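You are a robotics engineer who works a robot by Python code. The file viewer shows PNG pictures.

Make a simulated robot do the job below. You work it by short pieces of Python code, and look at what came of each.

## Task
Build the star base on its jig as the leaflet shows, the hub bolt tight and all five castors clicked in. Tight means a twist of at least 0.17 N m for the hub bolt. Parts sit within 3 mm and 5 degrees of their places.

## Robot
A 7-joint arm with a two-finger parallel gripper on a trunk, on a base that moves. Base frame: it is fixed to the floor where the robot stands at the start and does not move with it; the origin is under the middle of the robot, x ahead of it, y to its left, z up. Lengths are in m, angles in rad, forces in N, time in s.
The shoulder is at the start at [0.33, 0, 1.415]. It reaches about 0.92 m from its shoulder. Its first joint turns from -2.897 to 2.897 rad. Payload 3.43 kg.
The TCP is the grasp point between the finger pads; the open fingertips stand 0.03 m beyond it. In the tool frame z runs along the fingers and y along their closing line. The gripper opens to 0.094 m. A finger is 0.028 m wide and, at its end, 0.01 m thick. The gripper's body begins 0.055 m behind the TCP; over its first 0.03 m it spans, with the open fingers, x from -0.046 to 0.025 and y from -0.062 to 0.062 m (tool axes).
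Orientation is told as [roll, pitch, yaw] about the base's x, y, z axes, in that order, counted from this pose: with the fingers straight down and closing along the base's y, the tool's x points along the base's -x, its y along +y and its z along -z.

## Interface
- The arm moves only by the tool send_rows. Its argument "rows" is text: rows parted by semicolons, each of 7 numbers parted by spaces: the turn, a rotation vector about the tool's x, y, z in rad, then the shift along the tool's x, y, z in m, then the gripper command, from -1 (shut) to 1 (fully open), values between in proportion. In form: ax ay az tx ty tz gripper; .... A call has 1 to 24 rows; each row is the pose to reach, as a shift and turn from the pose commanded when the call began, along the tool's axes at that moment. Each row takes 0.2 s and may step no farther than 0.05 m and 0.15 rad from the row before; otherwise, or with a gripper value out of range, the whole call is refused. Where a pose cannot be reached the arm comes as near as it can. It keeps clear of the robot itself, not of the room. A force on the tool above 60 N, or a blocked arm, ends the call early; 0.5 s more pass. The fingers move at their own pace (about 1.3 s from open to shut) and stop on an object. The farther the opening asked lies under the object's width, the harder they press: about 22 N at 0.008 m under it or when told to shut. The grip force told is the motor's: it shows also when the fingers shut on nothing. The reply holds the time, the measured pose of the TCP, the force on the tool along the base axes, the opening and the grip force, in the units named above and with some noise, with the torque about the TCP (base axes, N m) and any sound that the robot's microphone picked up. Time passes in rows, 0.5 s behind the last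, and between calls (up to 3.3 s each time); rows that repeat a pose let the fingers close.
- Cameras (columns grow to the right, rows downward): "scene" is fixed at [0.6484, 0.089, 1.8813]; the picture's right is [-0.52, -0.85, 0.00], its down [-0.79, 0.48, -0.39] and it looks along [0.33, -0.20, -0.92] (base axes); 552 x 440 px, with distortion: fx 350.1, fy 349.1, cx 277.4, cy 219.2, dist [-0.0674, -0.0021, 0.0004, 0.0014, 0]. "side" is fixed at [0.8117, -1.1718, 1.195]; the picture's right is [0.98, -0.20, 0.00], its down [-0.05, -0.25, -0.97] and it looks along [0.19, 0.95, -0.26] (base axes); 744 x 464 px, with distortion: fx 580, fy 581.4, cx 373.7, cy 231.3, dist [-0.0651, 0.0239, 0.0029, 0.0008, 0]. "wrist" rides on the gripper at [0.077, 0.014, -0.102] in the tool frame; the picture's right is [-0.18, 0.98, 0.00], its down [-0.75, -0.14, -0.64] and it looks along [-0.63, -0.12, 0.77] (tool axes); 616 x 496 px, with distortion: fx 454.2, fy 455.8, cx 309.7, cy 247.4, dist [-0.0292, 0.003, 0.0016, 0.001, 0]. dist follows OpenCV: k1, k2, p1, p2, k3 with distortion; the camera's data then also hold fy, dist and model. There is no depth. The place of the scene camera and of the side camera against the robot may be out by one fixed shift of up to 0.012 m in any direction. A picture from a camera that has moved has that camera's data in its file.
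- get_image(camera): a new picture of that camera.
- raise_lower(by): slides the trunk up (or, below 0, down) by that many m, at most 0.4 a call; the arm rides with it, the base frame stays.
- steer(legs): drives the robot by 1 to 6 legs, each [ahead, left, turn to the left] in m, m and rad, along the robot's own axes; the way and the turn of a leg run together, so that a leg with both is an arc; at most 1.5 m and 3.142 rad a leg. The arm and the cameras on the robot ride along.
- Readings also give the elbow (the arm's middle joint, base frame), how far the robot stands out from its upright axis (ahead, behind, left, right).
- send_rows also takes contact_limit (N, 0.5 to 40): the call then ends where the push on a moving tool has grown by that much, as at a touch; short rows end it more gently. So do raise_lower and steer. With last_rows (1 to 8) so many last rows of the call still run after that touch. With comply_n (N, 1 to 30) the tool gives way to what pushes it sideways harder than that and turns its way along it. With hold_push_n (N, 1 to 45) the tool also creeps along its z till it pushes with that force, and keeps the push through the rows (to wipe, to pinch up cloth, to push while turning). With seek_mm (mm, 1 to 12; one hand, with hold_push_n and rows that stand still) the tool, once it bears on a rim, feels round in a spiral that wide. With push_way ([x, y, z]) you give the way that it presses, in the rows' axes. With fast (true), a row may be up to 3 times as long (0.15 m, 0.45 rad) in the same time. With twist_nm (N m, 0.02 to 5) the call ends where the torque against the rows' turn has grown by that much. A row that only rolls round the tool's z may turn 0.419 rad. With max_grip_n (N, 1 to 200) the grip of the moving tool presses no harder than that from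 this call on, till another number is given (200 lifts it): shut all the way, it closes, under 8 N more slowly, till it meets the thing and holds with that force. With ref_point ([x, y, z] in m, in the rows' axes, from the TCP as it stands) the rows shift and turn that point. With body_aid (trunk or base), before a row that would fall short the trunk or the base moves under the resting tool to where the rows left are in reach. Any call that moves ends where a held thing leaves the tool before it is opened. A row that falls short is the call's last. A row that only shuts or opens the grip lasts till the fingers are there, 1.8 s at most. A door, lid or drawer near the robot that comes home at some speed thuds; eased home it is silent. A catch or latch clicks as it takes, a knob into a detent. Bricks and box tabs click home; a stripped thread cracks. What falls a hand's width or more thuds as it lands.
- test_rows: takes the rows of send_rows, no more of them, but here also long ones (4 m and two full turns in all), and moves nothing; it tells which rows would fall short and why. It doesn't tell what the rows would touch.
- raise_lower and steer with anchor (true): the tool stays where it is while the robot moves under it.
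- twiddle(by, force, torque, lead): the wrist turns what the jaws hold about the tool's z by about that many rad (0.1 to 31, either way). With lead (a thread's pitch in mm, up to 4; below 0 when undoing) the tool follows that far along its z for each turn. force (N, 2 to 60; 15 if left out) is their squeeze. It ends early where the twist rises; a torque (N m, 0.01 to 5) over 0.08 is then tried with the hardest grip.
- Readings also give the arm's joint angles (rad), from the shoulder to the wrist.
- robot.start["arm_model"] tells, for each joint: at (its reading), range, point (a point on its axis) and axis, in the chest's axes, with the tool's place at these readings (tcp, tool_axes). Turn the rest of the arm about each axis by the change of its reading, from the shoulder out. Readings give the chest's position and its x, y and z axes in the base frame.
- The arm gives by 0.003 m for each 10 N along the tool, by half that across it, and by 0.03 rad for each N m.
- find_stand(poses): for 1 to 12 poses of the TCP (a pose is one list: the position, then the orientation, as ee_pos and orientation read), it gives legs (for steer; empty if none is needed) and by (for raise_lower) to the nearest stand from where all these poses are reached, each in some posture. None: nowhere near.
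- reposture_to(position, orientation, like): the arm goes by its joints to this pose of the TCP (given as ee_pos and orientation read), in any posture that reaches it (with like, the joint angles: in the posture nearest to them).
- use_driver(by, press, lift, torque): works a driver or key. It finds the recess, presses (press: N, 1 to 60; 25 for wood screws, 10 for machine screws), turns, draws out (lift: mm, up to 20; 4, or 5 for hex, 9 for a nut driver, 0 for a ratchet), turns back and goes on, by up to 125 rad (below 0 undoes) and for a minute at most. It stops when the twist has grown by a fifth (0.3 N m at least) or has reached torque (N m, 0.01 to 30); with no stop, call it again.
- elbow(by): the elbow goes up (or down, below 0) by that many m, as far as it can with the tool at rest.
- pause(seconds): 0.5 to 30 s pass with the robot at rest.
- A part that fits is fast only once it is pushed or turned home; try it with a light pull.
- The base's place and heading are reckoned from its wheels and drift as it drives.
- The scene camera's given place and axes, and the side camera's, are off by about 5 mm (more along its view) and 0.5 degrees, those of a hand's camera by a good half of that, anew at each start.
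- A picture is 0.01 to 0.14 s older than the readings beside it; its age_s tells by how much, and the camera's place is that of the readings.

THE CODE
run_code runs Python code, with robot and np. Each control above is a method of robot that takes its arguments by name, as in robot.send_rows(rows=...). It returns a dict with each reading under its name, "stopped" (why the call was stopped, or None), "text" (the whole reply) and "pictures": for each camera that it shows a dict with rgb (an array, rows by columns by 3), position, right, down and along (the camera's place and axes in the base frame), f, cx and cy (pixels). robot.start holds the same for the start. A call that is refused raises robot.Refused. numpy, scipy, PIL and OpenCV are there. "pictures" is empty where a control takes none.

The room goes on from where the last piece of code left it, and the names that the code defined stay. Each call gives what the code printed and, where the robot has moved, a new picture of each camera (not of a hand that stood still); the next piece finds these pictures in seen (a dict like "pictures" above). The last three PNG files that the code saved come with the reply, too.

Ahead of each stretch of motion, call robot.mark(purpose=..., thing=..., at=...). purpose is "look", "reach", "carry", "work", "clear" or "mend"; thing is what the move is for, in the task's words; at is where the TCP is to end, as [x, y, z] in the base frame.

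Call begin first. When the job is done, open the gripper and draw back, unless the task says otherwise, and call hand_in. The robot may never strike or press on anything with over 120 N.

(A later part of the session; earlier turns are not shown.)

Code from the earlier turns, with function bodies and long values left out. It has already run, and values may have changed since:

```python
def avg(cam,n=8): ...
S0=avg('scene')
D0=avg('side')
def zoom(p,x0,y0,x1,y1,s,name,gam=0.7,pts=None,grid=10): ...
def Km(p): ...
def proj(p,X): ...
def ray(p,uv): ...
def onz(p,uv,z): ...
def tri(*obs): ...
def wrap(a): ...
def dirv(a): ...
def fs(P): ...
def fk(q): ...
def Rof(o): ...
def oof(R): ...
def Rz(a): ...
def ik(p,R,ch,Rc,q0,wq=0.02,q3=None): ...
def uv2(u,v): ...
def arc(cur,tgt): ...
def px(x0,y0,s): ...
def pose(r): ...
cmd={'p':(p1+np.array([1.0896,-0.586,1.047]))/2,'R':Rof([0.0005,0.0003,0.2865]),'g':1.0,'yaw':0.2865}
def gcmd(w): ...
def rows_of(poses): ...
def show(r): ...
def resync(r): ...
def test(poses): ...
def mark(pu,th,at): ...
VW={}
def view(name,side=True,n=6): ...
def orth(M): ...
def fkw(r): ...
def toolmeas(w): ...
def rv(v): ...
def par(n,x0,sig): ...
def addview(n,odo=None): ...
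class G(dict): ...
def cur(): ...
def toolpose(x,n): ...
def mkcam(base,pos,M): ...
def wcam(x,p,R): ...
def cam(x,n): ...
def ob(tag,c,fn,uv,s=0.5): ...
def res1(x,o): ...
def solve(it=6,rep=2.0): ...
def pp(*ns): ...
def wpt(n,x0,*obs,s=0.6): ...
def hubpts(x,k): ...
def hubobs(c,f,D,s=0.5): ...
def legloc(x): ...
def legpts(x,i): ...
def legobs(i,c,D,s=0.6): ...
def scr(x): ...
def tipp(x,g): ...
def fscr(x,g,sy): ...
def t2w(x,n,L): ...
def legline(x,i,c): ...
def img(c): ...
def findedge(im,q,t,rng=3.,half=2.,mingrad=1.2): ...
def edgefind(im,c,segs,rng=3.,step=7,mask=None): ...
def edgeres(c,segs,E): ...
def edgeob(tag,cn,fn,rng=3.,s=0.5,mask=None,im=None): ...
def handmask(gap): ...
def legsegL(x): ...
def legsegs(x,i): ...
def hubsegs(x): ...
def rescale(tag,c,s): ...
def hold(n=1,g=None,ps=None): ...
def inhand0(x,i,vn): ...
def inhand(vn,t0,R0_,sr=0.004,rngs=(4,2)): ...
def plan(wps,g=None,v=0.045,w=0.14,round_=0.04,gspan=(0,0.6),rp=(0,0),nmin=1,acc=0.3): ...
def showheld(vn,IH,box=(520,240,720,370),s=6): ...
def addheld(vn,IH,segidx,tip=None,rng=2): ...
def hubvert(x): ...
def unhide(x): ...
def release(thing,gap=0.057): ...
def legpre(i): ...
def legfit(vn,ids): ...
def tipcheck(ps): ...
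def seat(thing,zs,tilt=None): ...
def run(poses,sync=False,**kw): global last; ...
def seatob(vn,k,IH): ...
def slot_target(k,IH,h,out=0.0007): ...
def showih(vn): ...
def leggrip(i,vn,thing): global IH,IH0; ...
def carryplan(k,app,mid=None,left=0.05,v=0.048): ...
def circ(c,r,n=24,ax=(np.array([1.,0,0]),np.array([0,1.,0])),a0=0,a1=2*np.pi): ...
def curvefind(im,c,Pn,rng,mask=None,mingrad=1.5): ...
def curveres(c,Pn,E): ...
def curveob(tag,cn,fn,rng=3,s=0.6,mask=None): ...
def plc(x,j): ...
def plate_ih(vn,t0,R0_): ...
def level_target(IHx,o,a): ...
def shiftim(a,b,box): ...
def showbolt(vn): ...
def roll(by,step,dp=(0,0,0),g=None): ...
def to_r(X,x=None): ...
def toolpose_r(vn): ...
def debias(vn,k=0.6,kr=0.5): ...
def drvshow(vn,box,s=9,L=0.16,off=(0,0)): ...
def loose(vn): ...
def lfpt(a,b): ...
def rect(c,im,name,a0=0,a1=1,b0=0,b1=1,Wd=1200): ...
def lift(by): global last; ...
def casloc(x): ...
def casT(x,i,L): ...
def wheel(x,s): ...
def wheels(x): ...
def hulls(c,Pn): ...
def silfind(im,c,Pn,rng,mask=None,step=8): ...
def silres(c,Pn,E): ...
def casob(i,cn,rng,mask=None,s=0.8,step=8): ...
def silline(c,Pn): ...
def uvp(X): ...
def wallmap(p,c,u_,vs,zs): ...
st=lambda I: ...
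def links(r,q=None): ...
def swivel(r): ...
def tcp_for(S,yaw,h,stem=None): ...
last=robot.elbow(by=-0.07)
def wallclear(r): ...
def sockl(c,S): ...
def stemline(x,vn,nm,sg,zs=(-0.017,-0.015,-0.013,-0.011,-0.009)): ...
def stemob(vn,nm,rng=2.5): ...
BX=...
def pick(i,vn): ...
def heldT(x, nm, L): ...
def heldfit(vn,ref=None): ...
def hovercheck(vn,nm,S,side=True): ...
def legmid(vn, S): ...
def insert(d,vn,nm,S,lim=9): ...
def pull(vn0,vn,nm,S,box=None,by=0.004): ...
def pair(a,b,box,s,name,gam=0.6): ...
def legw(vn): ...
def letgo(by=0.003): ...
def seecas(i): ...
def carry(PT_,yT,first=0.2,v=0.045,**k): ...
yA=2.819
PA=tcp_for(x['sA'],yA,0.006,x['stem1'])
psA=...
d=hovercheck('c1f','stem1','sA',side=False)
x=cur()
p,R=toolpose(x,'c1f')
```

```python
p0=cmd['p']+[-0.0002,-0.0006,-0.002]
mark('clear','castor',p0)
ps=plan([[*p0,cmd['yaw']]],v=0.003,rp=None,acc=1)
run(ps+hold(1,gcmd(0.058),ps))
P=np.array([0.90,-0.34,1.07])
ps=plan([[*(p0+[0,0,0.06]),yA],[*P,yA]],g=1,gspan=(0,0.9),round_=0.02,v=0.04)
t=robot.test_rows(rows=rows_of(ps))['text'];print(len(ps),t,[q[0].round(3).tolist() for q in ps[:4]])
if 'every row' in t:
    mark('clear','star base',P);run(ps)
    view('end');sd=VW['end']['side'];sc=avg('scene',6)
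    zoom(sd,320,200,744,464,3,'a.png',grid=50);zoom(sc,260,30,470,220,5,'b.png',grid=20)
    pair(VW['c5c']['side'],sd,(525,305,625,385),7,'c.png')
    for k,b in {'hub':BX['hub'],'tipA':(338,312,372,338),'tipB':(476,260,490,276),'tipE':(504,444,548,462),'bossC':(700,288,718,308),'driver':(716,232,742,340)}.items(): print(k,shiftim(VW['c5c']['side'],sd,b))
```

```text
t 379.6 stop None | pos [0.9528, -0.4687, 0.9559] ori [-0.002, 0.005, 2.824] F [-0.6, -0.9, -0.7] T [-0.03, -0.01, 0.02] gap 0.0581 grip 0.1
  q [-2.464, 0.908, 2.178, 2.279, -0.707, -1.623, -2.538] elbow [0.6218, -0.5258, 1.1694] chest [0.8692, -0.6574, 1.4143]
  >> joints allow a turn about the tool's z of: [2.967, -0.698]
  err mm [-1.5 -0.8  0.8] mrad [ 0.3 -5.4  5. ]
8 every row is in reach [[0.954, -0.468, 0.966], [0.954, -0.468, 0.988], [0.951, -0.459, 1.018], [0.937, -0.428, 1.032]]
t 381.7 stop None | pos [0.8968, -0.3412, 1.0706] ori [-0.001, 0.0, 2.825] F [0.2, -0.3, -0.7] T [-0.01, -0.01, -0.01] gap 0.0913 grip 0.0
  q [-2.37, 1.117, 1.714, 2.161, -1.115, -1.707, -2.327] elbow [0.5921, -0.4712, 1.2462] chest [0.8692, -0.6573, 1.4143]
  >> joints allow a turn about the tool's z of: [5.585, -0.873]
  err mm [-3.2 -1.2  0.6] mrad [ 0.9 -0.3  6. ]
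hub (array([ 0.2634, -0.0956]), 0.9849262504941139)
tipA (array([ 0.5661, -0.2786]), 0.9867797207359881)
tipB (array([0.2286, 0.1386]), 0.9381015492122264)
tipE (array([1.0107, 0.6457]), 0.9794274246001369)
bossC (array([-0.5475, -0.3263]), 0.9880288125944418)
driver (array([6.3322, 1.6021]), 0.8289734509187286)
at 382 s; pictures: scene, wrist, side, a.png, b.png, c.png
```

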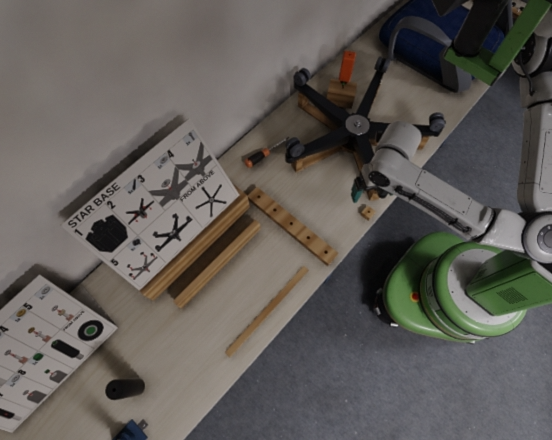

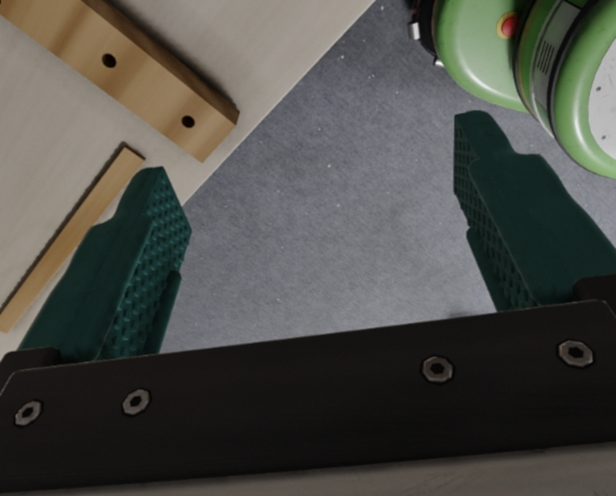

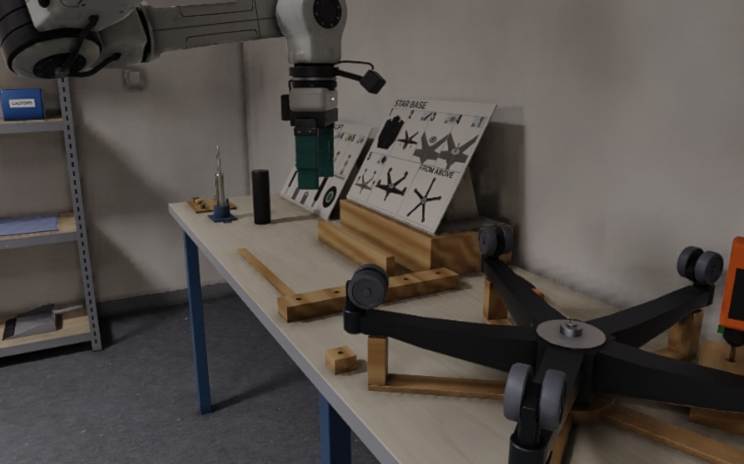

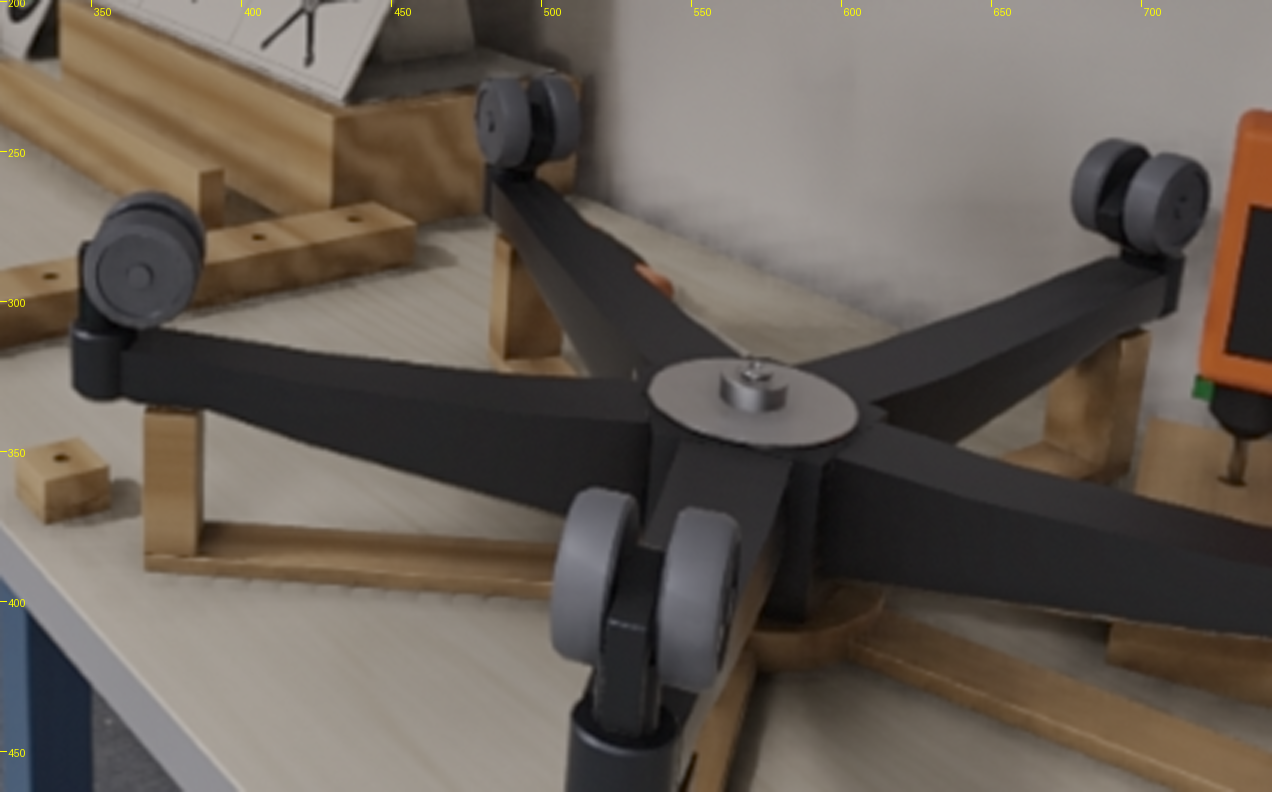

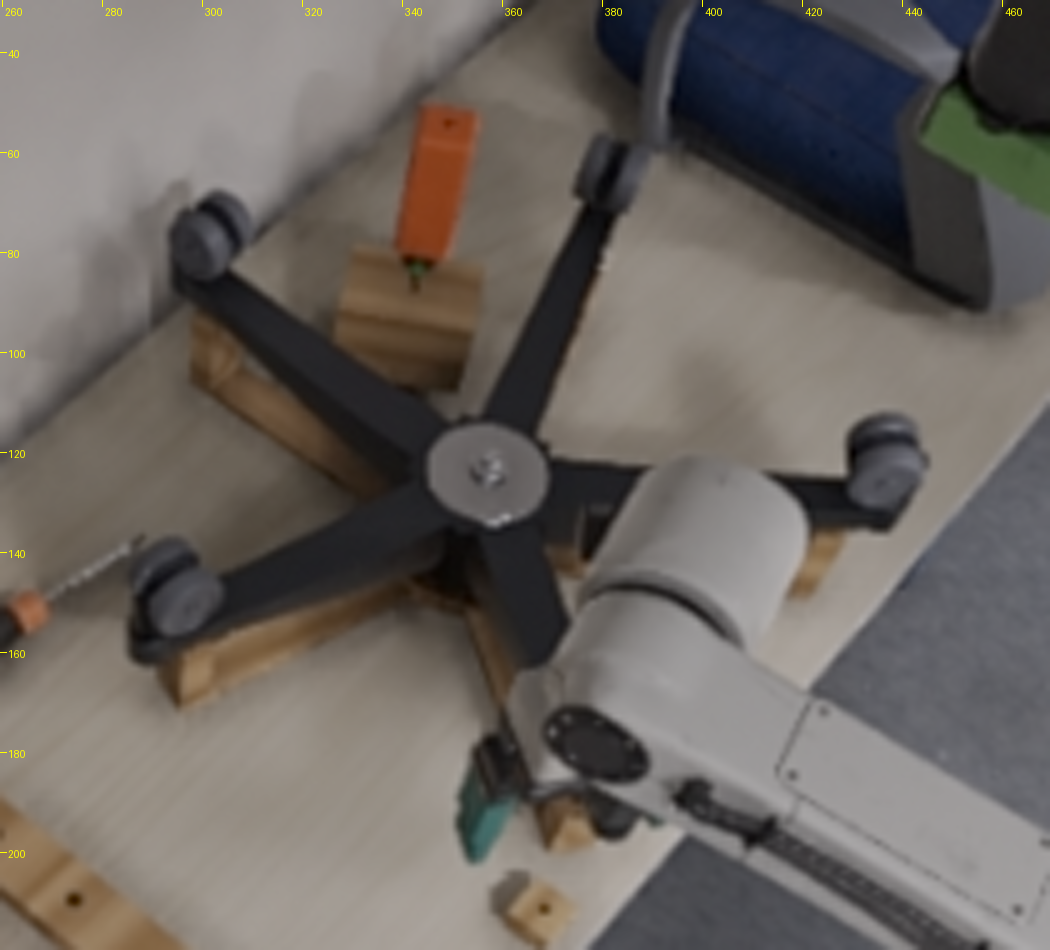

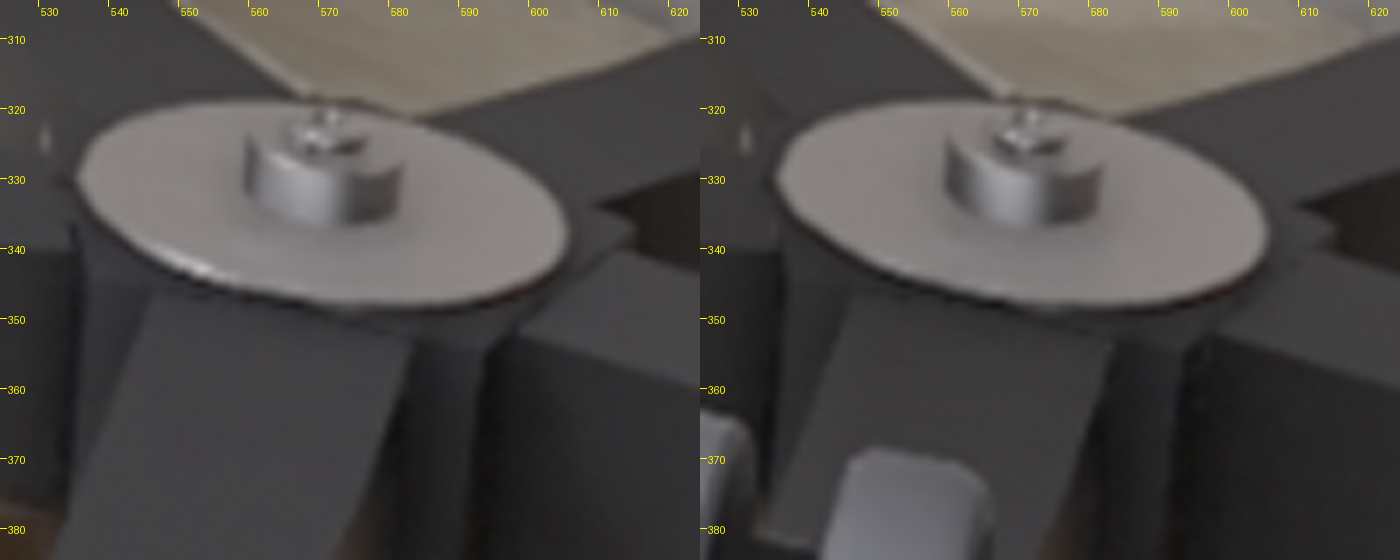

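```python
def orange(p,box):
    x0,y0,x1,y1=box;I=p['f32'][y0:y1,x0:x1];m=(I[...,0]>1.8*I[...,2]+20)&(I[...,0]>1.7*I[...,1]);yy,xx=np.nonzero(m);return m.sum(),(xx.mean()+x0).round(1),(yy.mean()+y0).round(1)
for nm,p in(('start',D0),('before castors',VW['c5c']['side']),('end',sd)): print(nm,orange(p,(712,228,744,332)))
for nm,p in(('start',S0),('end',sc)): print(nm,orange(p,(330,44,362,84)))
pair(S0,sc,(0,0,552,440),1.4,'a.png');pair(D0,sd,(680,220,744,390),5,'b.png')
```

```text
start (np.int64(1088), np.float64(732.9), np.float64(286.7))
before castors (np.int64(1119), np.float64(732.5), np.float64(286.1))
end (np.int64(1136), np.float64(732.4), np.float64(286.1))
start (np.int64(353), np.float64(346.8), np.float64(66.1))
end (np.int64(368), np.float64(346.6), np.float64(66.2))
at 382 s; pictures: a.png, b.png
```

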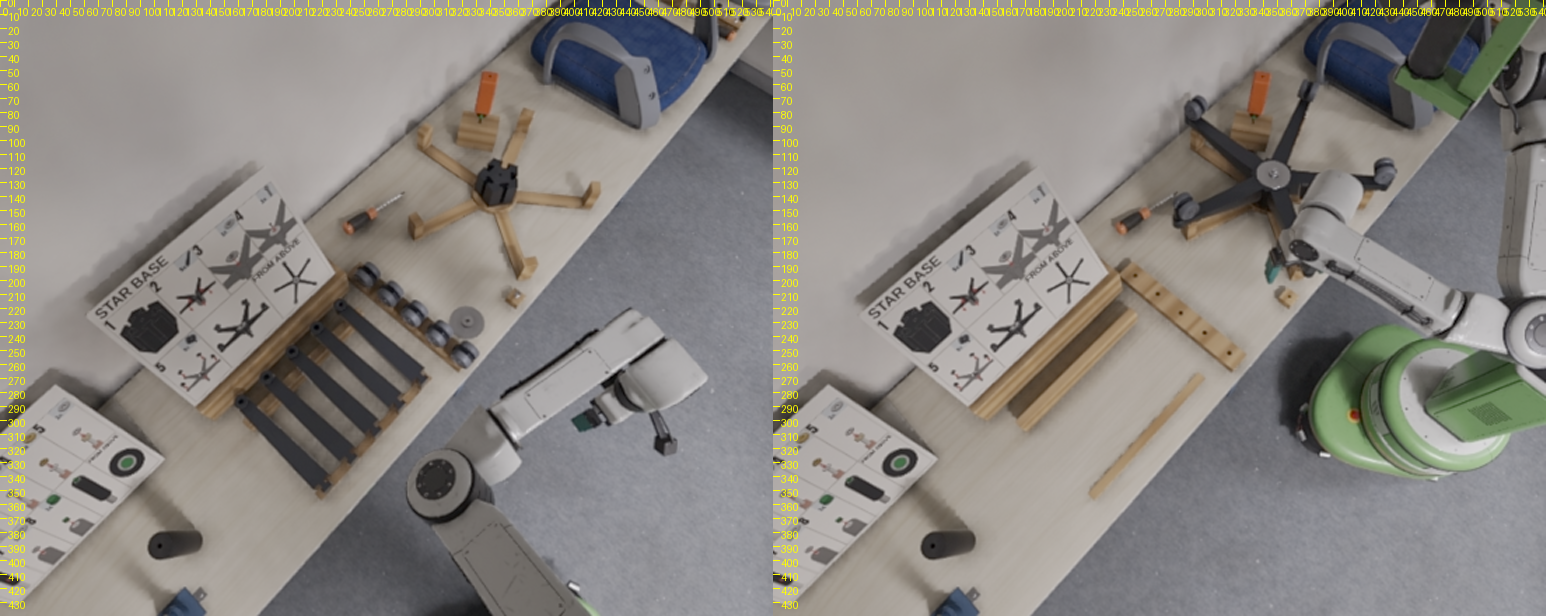

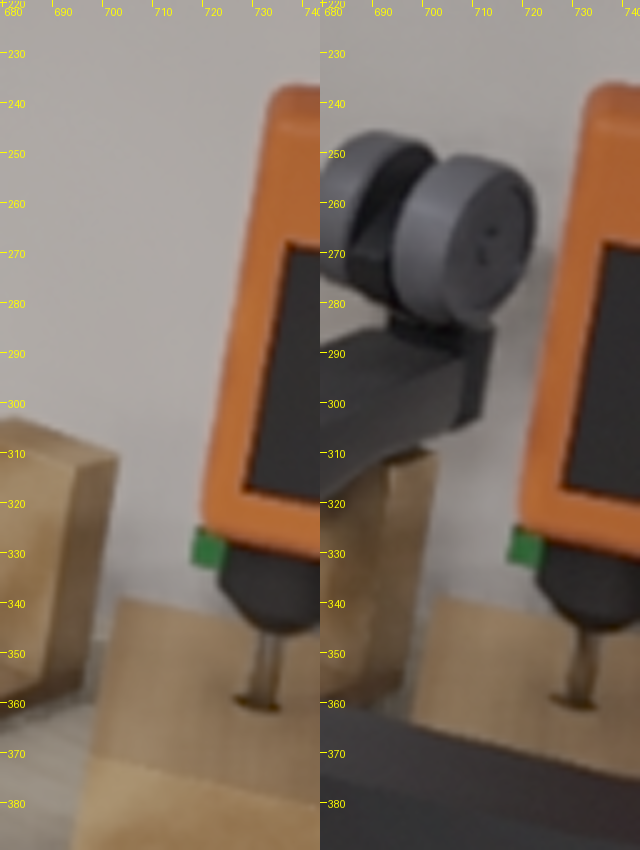

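Request:
hand_in()

```text
Handed in.
```

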